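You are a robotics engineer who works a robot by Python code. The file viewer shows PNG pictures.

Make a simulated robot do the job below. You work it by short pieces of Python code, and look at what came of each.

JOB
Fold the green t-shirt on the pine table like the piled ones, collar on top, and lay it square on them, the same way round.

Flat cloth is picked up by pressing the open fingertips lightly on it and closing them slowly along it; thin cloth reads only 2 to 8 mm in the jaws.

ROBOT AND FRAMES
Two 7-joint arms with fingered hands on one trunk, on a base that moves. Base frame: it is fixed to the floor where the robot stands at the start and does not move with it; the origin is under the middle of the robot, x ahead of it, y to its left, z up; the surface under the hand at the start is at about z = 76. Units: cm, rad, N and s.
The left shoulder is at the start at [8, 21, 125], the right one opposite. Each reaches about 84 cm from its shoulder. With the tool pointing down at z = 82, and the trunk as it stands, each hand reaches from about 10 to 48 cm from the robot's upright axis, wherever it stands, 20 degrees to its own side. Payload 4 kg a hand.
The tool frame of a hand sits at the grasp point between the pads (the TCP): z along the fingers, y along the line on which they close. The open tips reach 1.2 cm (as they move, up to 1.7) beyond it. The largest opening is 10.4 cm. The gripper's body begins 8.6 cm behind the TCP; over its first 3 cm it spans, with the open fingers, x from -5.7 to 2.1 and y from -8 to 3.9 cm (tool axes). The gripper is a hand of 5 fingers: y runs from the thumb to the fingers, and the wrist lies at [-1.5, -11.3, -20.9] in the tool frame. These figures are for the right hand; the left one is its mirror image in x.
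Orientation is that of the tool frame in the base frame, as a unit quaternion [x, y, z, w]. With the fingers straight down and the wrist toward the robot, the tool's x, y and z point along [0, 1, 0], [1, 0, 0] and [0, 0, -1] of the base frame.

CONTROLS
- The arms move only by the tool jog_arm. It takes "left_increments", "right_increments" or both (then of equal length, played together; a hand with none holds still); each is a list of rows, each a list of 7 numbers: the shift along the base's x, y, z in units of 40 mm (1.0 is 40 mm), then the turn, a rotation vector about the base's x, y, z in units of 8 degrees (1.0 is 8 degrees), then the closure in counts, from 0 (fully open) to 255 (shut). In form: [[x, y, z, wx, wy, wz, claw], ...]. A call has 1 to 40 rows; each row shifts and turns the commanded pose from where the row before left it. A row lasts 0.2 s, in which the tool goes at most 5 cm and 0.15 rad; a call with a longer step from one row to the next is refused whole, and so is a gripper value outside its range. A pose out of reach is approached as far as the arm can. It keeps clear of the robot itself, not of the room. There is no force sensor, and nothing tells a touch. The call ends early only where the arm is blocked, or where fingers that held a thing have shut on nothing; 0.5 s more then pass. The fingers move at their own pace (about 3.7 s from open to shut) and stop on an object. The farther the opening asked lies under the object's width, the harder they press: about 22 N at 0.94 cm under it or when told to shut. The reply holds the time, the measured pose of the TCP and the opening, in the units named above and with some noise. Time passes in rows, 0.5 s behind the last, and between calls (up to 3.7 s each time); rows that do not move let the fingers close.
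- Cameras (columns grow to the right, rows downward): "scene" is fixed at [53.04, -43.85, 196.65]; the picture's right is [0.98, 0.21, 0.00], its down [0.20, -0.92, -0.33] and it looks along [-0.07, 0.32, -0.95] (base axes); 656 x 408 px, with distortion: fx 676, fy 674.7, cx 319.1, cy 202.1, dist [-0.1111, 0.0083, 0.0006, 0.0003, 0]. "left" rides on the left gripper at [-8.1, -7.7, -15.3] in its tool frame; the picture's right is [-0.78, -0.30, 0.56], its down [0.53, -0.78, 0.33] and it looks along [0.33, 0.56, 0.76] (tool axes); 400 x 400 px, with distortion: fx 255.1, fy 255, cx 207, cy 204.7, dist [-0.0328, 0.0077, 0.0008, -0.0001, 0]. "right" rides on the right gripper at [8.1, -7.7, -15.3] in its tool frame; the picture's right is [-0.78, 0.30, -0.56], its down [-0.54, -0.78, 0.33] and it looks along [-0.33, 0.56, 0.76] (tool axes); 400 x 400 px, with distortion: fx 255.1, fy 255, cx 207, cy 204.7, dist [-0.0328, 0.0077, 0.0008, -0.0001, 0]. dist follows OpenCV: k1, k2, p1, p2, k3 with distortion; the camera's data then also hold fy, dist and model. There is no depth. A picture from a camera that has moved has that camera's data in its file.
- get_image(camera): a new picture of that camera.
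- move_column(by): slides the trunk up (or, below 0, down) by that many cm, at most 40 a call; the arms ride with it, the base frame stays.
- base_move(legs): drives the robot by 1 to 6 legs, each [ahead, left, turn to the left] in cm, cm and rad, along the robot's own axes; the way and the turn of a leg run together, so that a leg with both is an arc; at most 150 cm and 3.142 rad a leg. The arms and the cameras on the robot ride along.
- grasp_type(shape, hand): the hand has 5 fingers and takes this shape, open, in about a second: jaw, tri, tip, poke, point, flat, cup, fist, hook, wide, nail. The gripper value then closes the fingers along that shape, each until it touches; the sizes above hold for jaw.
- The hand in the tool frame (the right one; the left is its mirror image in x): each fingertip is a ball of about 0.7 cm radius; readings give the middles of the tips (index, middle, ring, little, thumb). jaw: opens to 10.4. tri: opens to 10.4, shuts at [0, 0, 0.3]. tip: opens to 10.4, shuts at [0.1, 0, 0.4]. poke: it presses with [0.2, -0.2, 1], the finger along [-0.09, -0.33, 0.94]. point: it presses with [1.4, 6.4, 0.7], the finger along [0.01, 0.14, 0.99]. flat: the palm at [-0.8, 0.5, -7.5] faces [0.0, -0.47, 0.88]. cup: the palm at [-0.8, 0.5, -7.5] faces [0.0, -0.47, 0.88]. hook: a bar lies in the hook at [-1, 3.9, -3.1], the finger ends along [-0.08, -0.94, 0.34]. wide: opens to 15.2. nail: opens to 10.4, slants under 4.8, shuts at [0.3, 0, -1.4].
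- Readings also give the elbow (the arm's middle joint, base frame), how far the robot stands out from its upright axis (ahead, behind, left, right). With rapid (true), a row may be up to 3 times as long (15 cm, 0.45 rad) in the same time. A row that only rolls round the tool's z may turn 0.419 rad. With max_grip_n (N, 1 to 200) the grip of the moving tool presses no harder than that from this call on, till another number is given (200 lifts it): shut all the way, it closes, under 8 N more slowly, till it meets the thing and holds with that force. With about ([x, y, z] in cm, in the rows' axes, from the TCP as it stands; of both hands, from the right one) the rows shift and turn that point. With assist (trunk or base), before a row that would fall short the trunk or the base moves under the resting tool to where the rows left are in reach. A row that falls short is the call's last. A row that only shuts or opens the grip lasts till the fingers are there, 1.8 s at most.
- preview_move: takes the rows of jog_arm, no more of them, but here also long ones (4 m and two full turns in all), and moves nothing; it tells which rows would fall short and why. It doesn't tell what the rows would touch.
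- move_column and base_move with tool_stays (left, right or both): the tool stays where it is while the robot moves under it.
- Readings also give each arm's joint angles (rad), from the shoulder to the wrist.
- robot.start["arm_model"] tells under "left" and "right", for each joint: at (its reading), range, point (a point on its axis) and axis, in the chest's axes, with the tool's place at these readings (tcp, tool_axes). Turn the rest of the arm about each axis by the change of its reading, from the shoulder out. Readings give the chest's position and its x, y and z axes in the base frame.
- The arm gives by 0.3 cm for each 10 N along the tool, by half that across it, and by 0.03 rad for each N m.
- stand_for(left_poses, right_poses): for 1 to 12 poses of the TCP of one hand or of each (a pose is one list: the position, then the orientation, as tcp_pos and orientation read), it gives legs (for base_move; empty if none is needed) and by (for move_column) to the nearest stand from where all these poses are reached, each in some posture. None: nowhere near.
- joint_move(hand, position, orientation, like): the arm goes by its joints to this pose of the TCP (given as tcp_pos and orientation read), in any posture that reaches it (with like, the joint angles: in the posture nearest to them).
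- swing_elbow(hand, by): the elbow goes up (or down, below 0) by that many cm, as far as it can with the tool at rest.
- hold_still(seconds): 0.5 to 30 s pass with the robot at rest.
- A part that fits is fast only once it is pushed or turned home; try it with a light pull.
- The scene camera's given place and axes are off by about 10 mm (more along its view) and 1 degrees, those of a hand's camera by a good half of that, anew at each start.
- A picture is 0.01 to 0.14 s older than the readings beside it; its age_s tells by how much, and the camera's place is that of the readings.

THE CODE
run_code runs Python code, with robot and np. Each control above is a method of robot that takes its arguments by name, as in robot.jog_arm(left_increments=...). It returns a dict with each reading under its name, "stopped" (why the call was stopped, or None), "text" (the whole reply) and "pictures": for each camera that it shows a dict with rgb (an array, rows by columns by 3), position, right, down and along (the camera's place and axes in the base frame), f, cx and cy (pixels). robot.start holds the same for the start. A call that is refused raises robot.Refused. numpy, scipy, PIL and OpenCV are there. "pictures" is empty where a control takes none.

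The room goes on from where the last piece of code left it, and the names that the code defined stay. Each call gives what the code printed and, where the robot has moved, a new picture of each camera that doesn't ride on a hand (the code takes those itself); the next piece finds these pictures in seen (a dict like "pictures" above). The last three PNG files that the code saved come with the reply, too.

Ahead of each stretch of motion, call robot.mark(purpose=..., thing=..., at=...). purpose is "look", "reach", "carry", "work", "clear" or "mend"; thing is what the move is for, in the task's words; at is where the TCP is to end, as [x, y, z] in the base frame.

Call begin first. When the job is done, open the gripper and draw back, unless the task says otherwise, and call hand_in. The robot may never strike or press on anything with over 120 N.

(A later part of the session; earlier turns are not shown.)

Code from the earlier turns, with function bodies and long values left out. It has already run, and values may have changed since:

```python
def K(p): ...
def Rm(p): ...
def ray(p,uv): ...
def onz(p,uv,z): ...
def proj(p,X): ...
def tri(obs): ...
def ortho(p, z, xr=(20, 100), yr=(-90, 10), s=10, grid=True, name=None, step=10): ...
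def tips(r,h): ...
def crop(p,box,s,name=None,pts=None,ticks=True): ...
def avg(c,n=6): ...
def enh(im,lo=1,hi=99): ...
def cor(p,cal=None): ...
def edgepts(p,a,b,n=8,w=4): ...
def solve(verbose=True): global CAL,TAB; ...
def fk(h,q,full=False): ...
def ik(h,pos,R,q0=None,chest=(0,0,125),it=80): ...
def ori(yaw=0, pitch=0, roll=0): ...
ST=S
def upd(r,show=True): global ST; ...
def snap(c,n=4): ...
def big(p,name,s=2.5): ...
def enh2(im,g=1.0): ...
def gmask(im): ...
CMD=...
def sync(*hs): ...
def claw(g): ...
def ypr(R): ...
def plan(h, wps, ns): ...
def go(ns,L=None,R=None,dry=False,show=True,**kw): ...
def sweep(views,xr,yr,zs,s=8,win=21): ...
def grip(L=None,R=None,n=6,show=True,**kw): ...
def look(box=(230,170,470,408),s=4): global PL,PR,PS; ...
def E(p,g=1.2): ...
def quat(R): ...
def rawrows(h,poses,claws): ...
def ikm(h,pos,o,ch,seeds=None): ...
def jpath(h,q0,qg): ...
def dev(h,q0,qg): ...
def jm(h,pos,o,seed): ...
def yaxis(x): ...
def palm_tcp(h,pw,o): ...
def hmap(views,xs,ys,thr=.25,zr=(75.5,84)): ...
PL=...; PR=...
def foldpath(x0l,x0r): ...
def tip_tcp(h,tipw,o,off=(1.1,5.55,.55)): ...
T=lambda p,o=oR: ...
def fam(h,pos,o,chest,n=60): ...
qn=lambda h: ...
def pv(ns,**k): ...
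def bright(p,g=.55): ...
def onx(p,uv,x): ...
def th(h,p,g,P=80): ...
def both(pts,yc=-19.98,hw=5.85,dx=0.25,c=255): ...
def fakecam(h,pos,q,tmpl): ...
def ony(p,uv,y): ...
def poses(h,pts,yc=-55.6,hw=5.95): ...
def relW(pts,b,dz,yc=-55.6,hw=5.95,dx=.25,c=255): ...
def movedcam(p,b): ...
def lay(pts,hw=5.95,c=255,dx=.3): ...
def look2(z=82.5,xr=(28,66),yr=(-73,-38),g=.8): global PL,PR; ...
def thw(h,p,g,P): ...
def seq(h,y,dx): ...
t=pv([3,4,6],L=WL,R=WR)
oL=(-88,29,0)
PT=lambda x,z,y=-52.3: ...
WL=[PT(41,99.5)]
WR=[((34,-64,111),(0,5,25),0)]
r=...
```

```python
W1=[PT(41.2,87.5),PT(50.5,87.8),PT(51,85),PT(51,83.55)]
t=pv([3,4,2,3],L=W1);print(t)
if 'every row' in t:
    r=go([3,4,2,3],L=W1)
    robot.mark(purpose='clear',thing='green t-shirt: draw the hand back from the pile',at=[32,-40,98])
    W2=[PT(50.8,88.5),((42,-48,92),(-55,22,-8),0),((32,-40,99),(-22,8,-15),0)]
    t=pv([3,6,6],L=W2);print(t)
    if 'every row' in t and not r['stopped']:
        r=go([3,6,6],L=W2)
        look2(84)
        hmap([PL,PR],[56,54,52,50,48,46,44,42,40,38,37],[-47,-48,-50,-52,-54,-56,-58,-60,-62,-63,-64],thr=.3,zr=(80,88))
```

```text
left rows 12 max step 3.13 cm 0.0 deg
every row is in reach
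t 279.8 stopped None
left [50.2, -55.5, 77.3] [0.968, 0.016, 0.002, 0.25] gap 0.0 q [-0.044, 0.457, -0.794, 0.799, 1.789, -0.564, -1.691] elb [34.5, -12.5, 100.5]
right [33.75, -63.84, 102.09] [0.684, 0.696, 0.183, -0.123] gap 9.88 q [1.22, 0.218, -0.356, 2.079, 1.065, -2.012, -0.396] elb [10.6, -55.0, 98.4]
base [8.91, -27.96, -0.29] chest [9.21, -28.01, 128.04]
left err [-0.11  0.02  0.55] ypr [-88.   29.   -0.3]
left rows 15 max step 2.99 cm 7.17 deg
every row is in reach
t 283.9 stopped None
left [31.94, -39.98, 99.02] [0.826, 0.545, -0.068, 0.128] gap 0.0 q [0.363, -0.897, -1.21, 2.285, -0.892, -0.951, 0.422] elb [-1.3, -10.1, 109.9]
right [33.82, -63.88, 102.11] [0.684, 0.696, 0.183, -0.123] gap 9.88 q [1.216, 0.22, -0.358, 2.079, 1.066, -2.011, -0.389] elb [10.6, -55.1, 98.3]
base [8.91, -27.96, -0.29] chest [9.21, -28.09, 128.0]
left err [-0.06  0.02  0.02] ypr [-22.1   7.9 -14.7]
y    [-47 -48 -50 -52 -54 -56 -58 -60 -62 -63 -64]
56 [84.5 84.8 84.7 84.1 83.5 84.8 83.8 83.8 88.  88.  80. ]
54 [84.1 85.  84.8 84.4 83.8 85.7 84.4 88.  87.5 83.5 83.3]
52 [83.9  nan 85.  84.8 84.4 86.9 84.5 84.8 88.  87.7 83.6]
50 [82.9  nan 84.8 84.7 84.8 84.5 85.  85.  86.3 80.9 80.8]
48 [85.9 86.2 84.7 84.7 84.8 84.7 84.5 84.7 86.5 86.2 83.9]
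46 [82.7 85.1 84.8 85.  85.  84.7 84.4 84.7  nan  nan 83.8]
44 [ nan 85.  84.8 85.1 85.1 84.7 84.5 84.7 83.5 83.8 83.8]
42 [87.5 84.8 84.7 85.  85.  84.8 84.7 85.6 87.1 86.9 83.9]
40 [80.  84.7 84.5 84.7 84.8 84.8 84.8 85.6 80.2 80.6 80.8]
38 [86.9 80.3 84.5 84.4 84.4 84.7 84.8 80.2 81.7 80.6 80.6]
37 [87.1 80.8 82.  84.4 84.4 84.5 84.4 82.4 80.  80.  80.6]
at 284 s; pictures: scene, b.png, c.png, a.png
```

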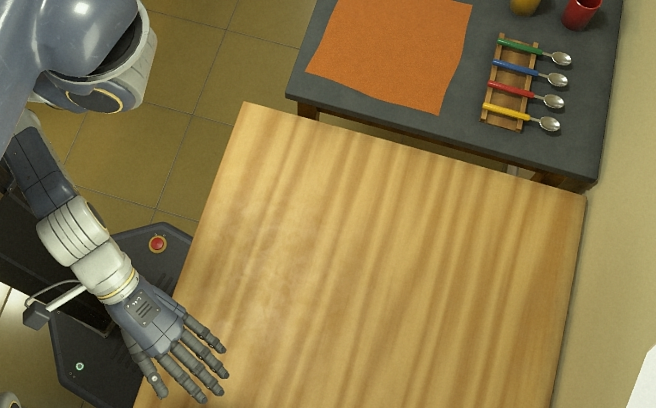

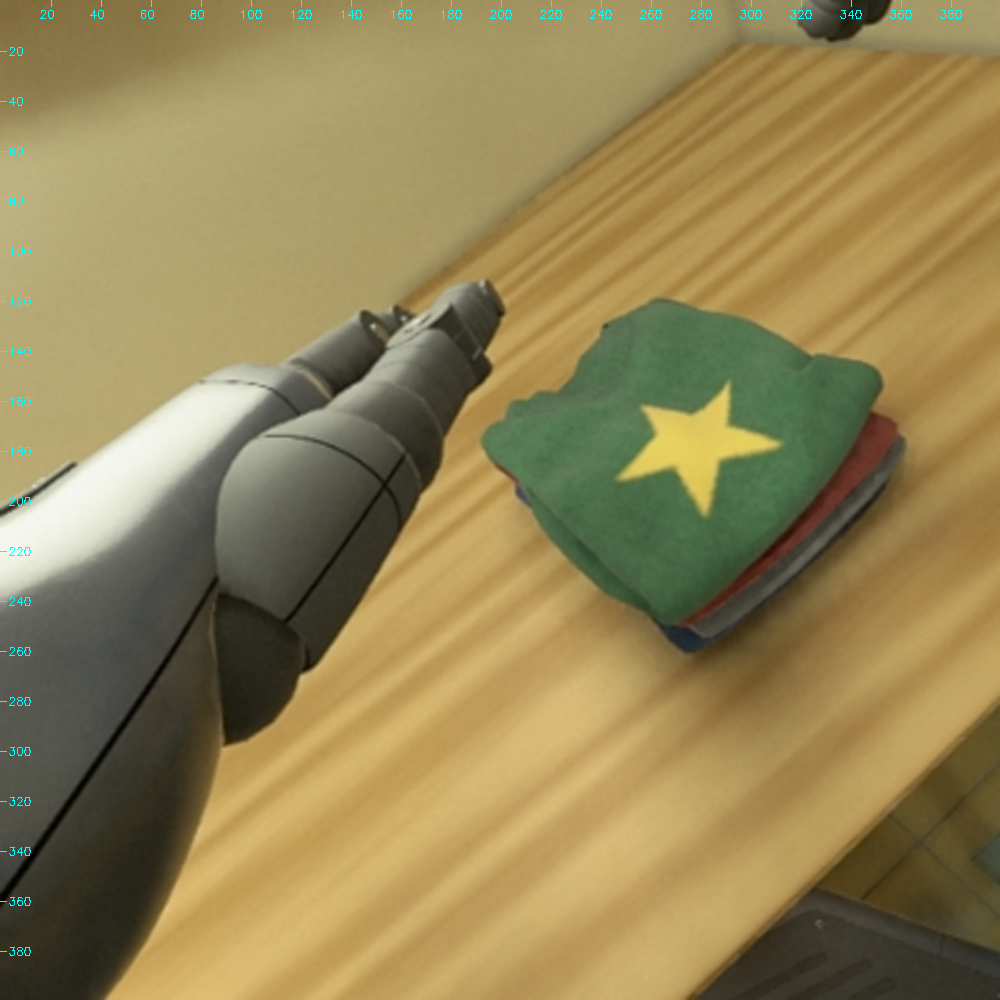

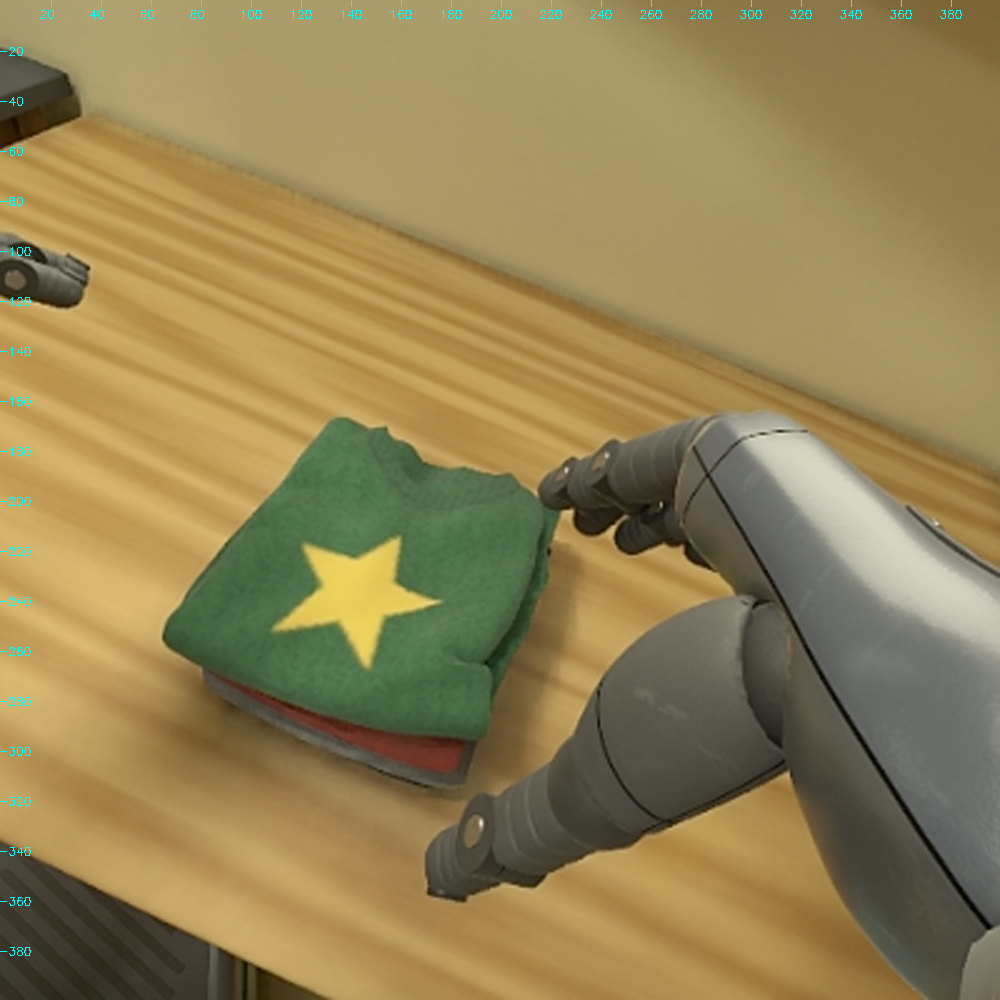

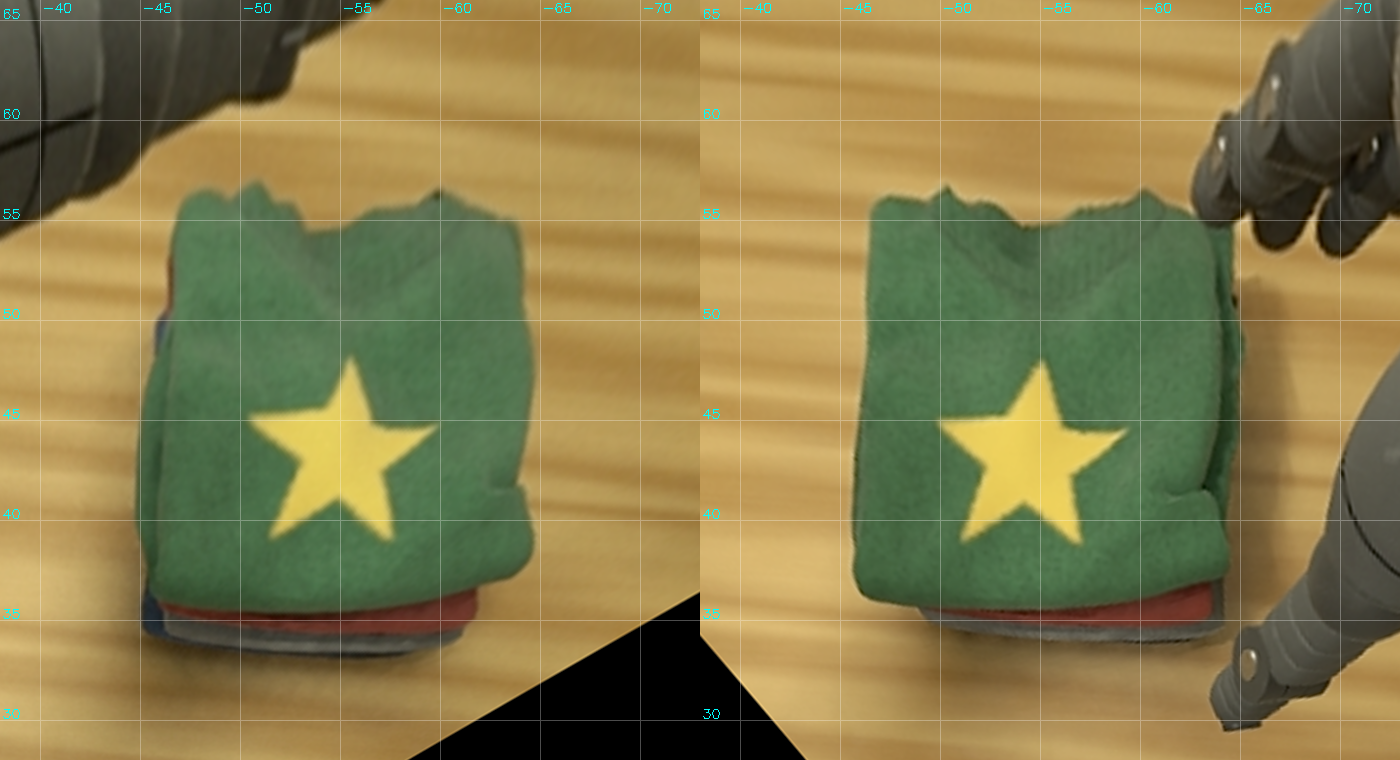

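```python
robot.mark(purpose='clear',thing='green t-shirt: hands open and clear',at=[32,-40,99])
upd(robot.grasp_type(shape='jaw',hand='left'))
look2(84)
cl,cr=cor(PL),cor(PR)
crop(bright(PL,.75),(180,105,380,275),5,'b.png');crop(bright(PR,.75),(50,150,240,330),5.2,'c.png')
for nm,ob in [('red near right',[(cl,(358,168)),(cr,(183,308))]),('star top',[(cl,(291,151)),(cr,(160,213))]),('star l',[(cl,(246,192)),(cr,(120,217))]),('star r',[(cl,(292,151)),(cr,(176,240))]),('tip a',[(cl,(256,162)),(cr,(160,213))]),('collar L',[(cl,(204,160)),(cr,(154,170))]),('collar R',[(cl,(242,129)),(cr,(204,189))]),('near left',[(cl,(266,249)),(cr,(66,255))]),('near right',[(cl,(352,151)),(cr,(194,293))])]:
    X,e=tri(ob);print(nm,X.round(1),np.round(e,2))
print(tips(ST,'left').round(0),tips(ST,'right').round(0))
```

```text
t 284.8 stopped None
left [31.95, -39.96, 99.01] [0.826, 0.544, -0.069, 0.128] gap 10.01 q [0.363, -0.897, -1.208, 2.285, -0.892, -0.951, 0.421] elb [-1.29, -10.1, 109.8]
right [33.82, -63.88, 102.11] [0.684, 0.696, 0.183, -0.123] gap 9.88 q [1.216, 0.22, -0.358, 2.079, 1.066, -2.011, -0.389] elb [10.6, -55.1, 98.3]
base [8.91, -27.96, -0.29] chest [9.21, -28.09, 128.0]
red near right [ 36.2 -63.8  81.4] [0.14 0.14]
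star top [ 42.5 -56.6  89.6] [1.57 1.57]
star l [ 44.5 -50.   84.8] [0.02 0.02]
star r [ 44.  -59.4  85. ] [0.02 0.02]
tip a [ 47.8 -55.2  84.5] [0.07 0.07]
collar L [ 56.1 -50.6  84.8] [0.02 0.02]
collar R [ 56.8 -60.3  83.7] [0.02 0.02]
near left [ 36.8 -45.8  83.1] [0.06 0.06]
near right [ 37.9 -64.5  83.4] [0.02 0.02]
[[ 37. -43. 100.]
 [ 38. -41.  99.]
 [ 39. -40.  99.]
 [ 39. -38. 101.]
 [ 27. -39.  98.]] [[ 40. -63. 103.]
 [ 40. -65. 102.]
 [ 40. -66. 101.]
 [ 40. -69. 103.]
 [ 28. -64. 102.]]
at 285 s; pictures: scene, a.png, b.png, c.png
```

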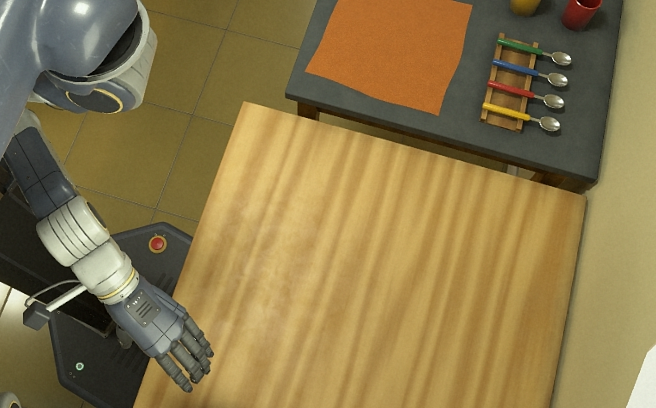

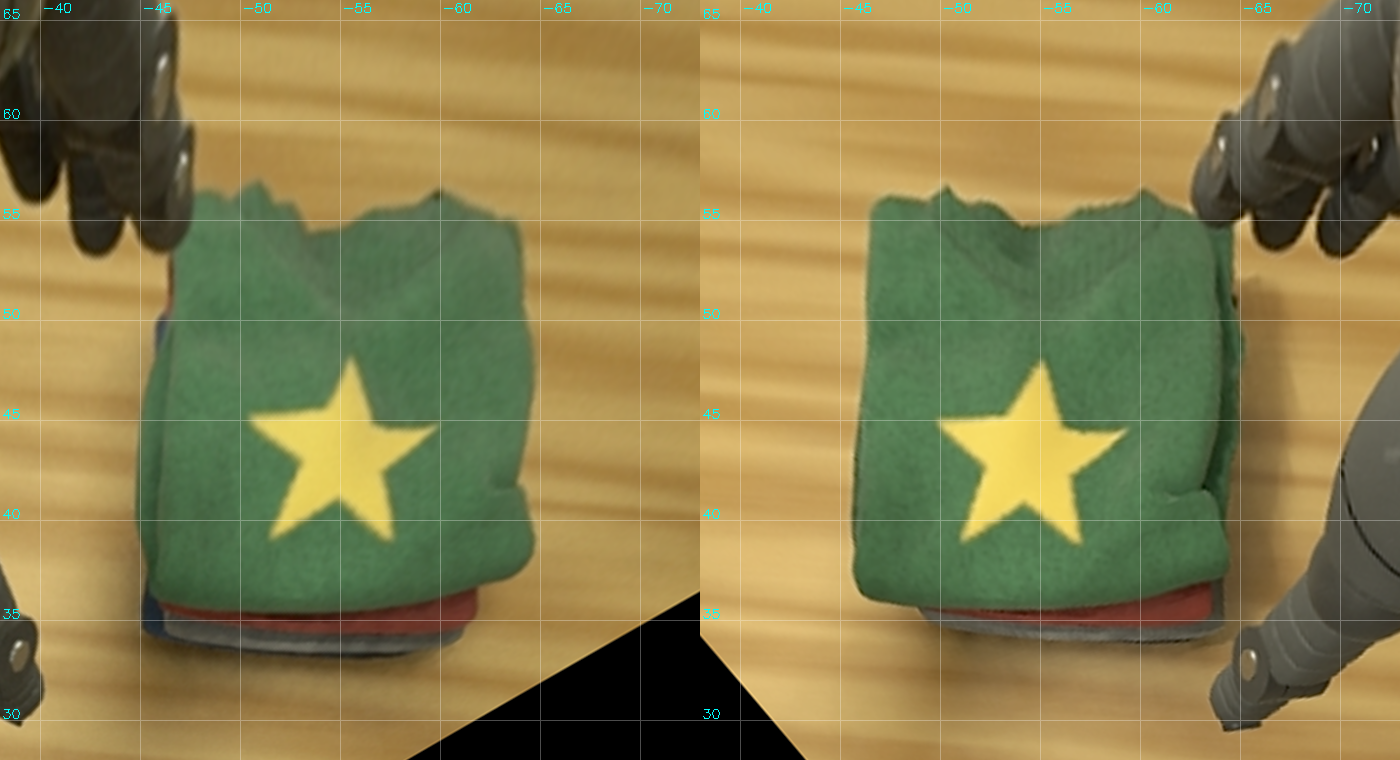

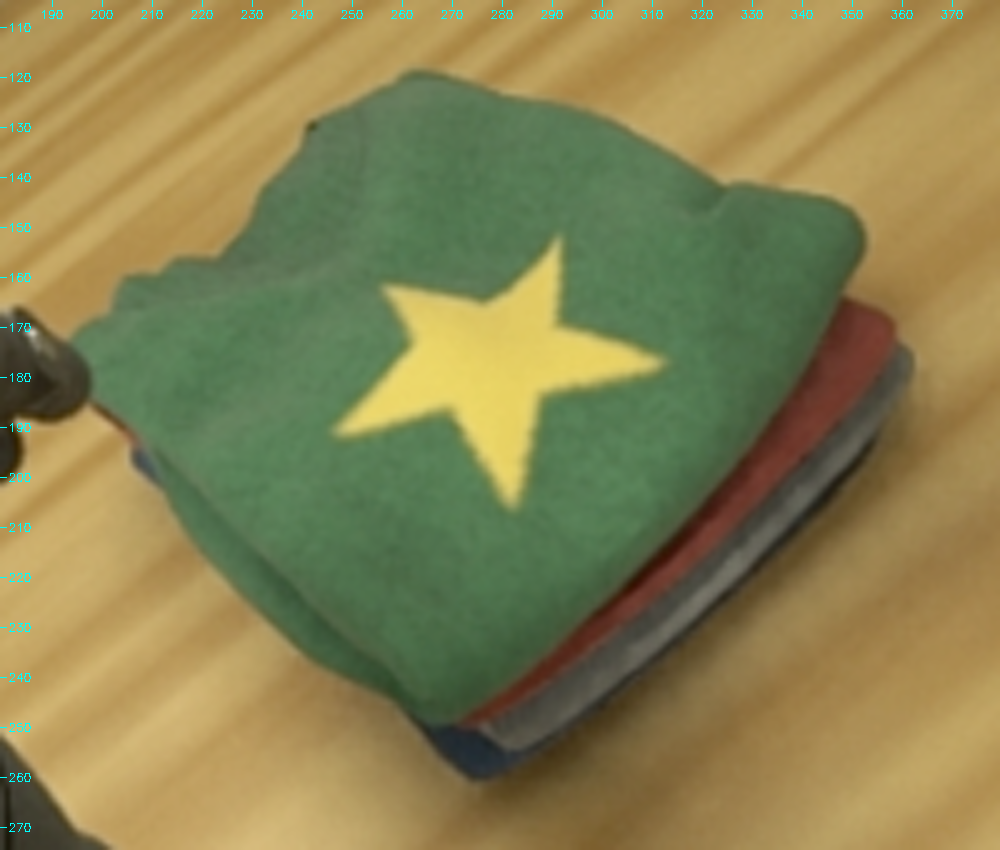

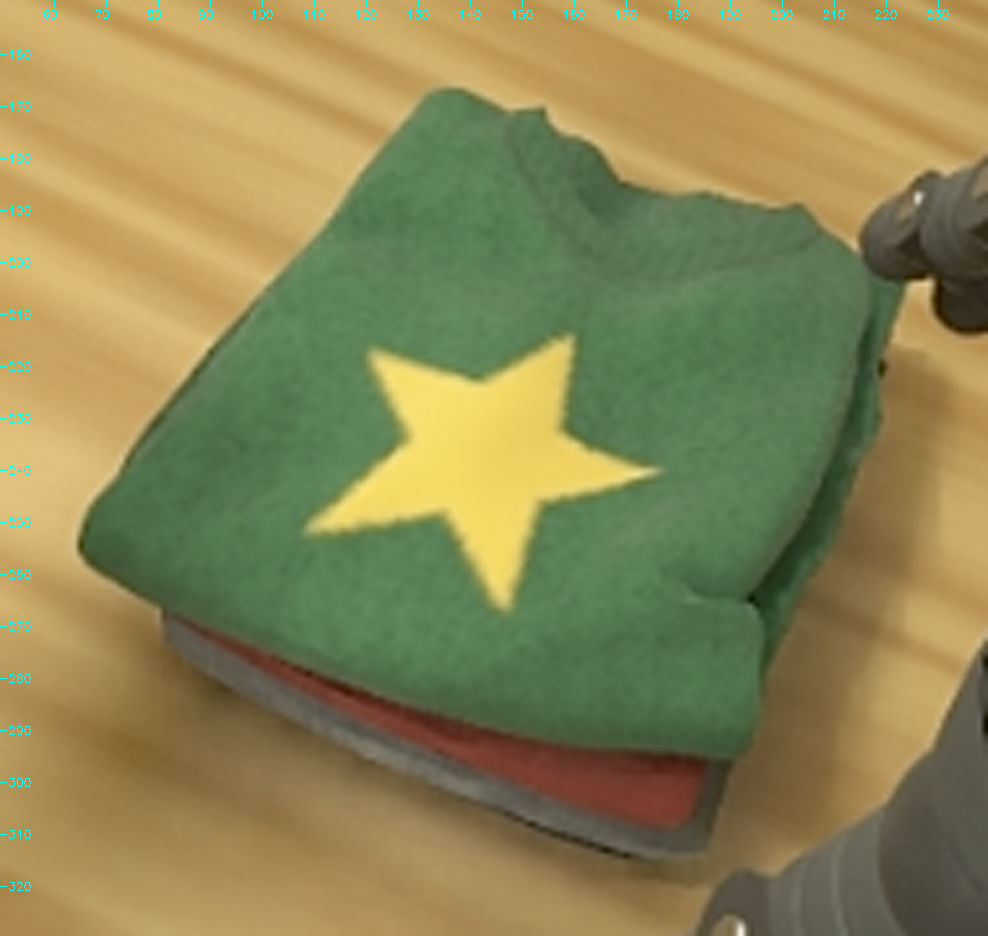

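Request:
hand_in()

```text
Handed in.
```

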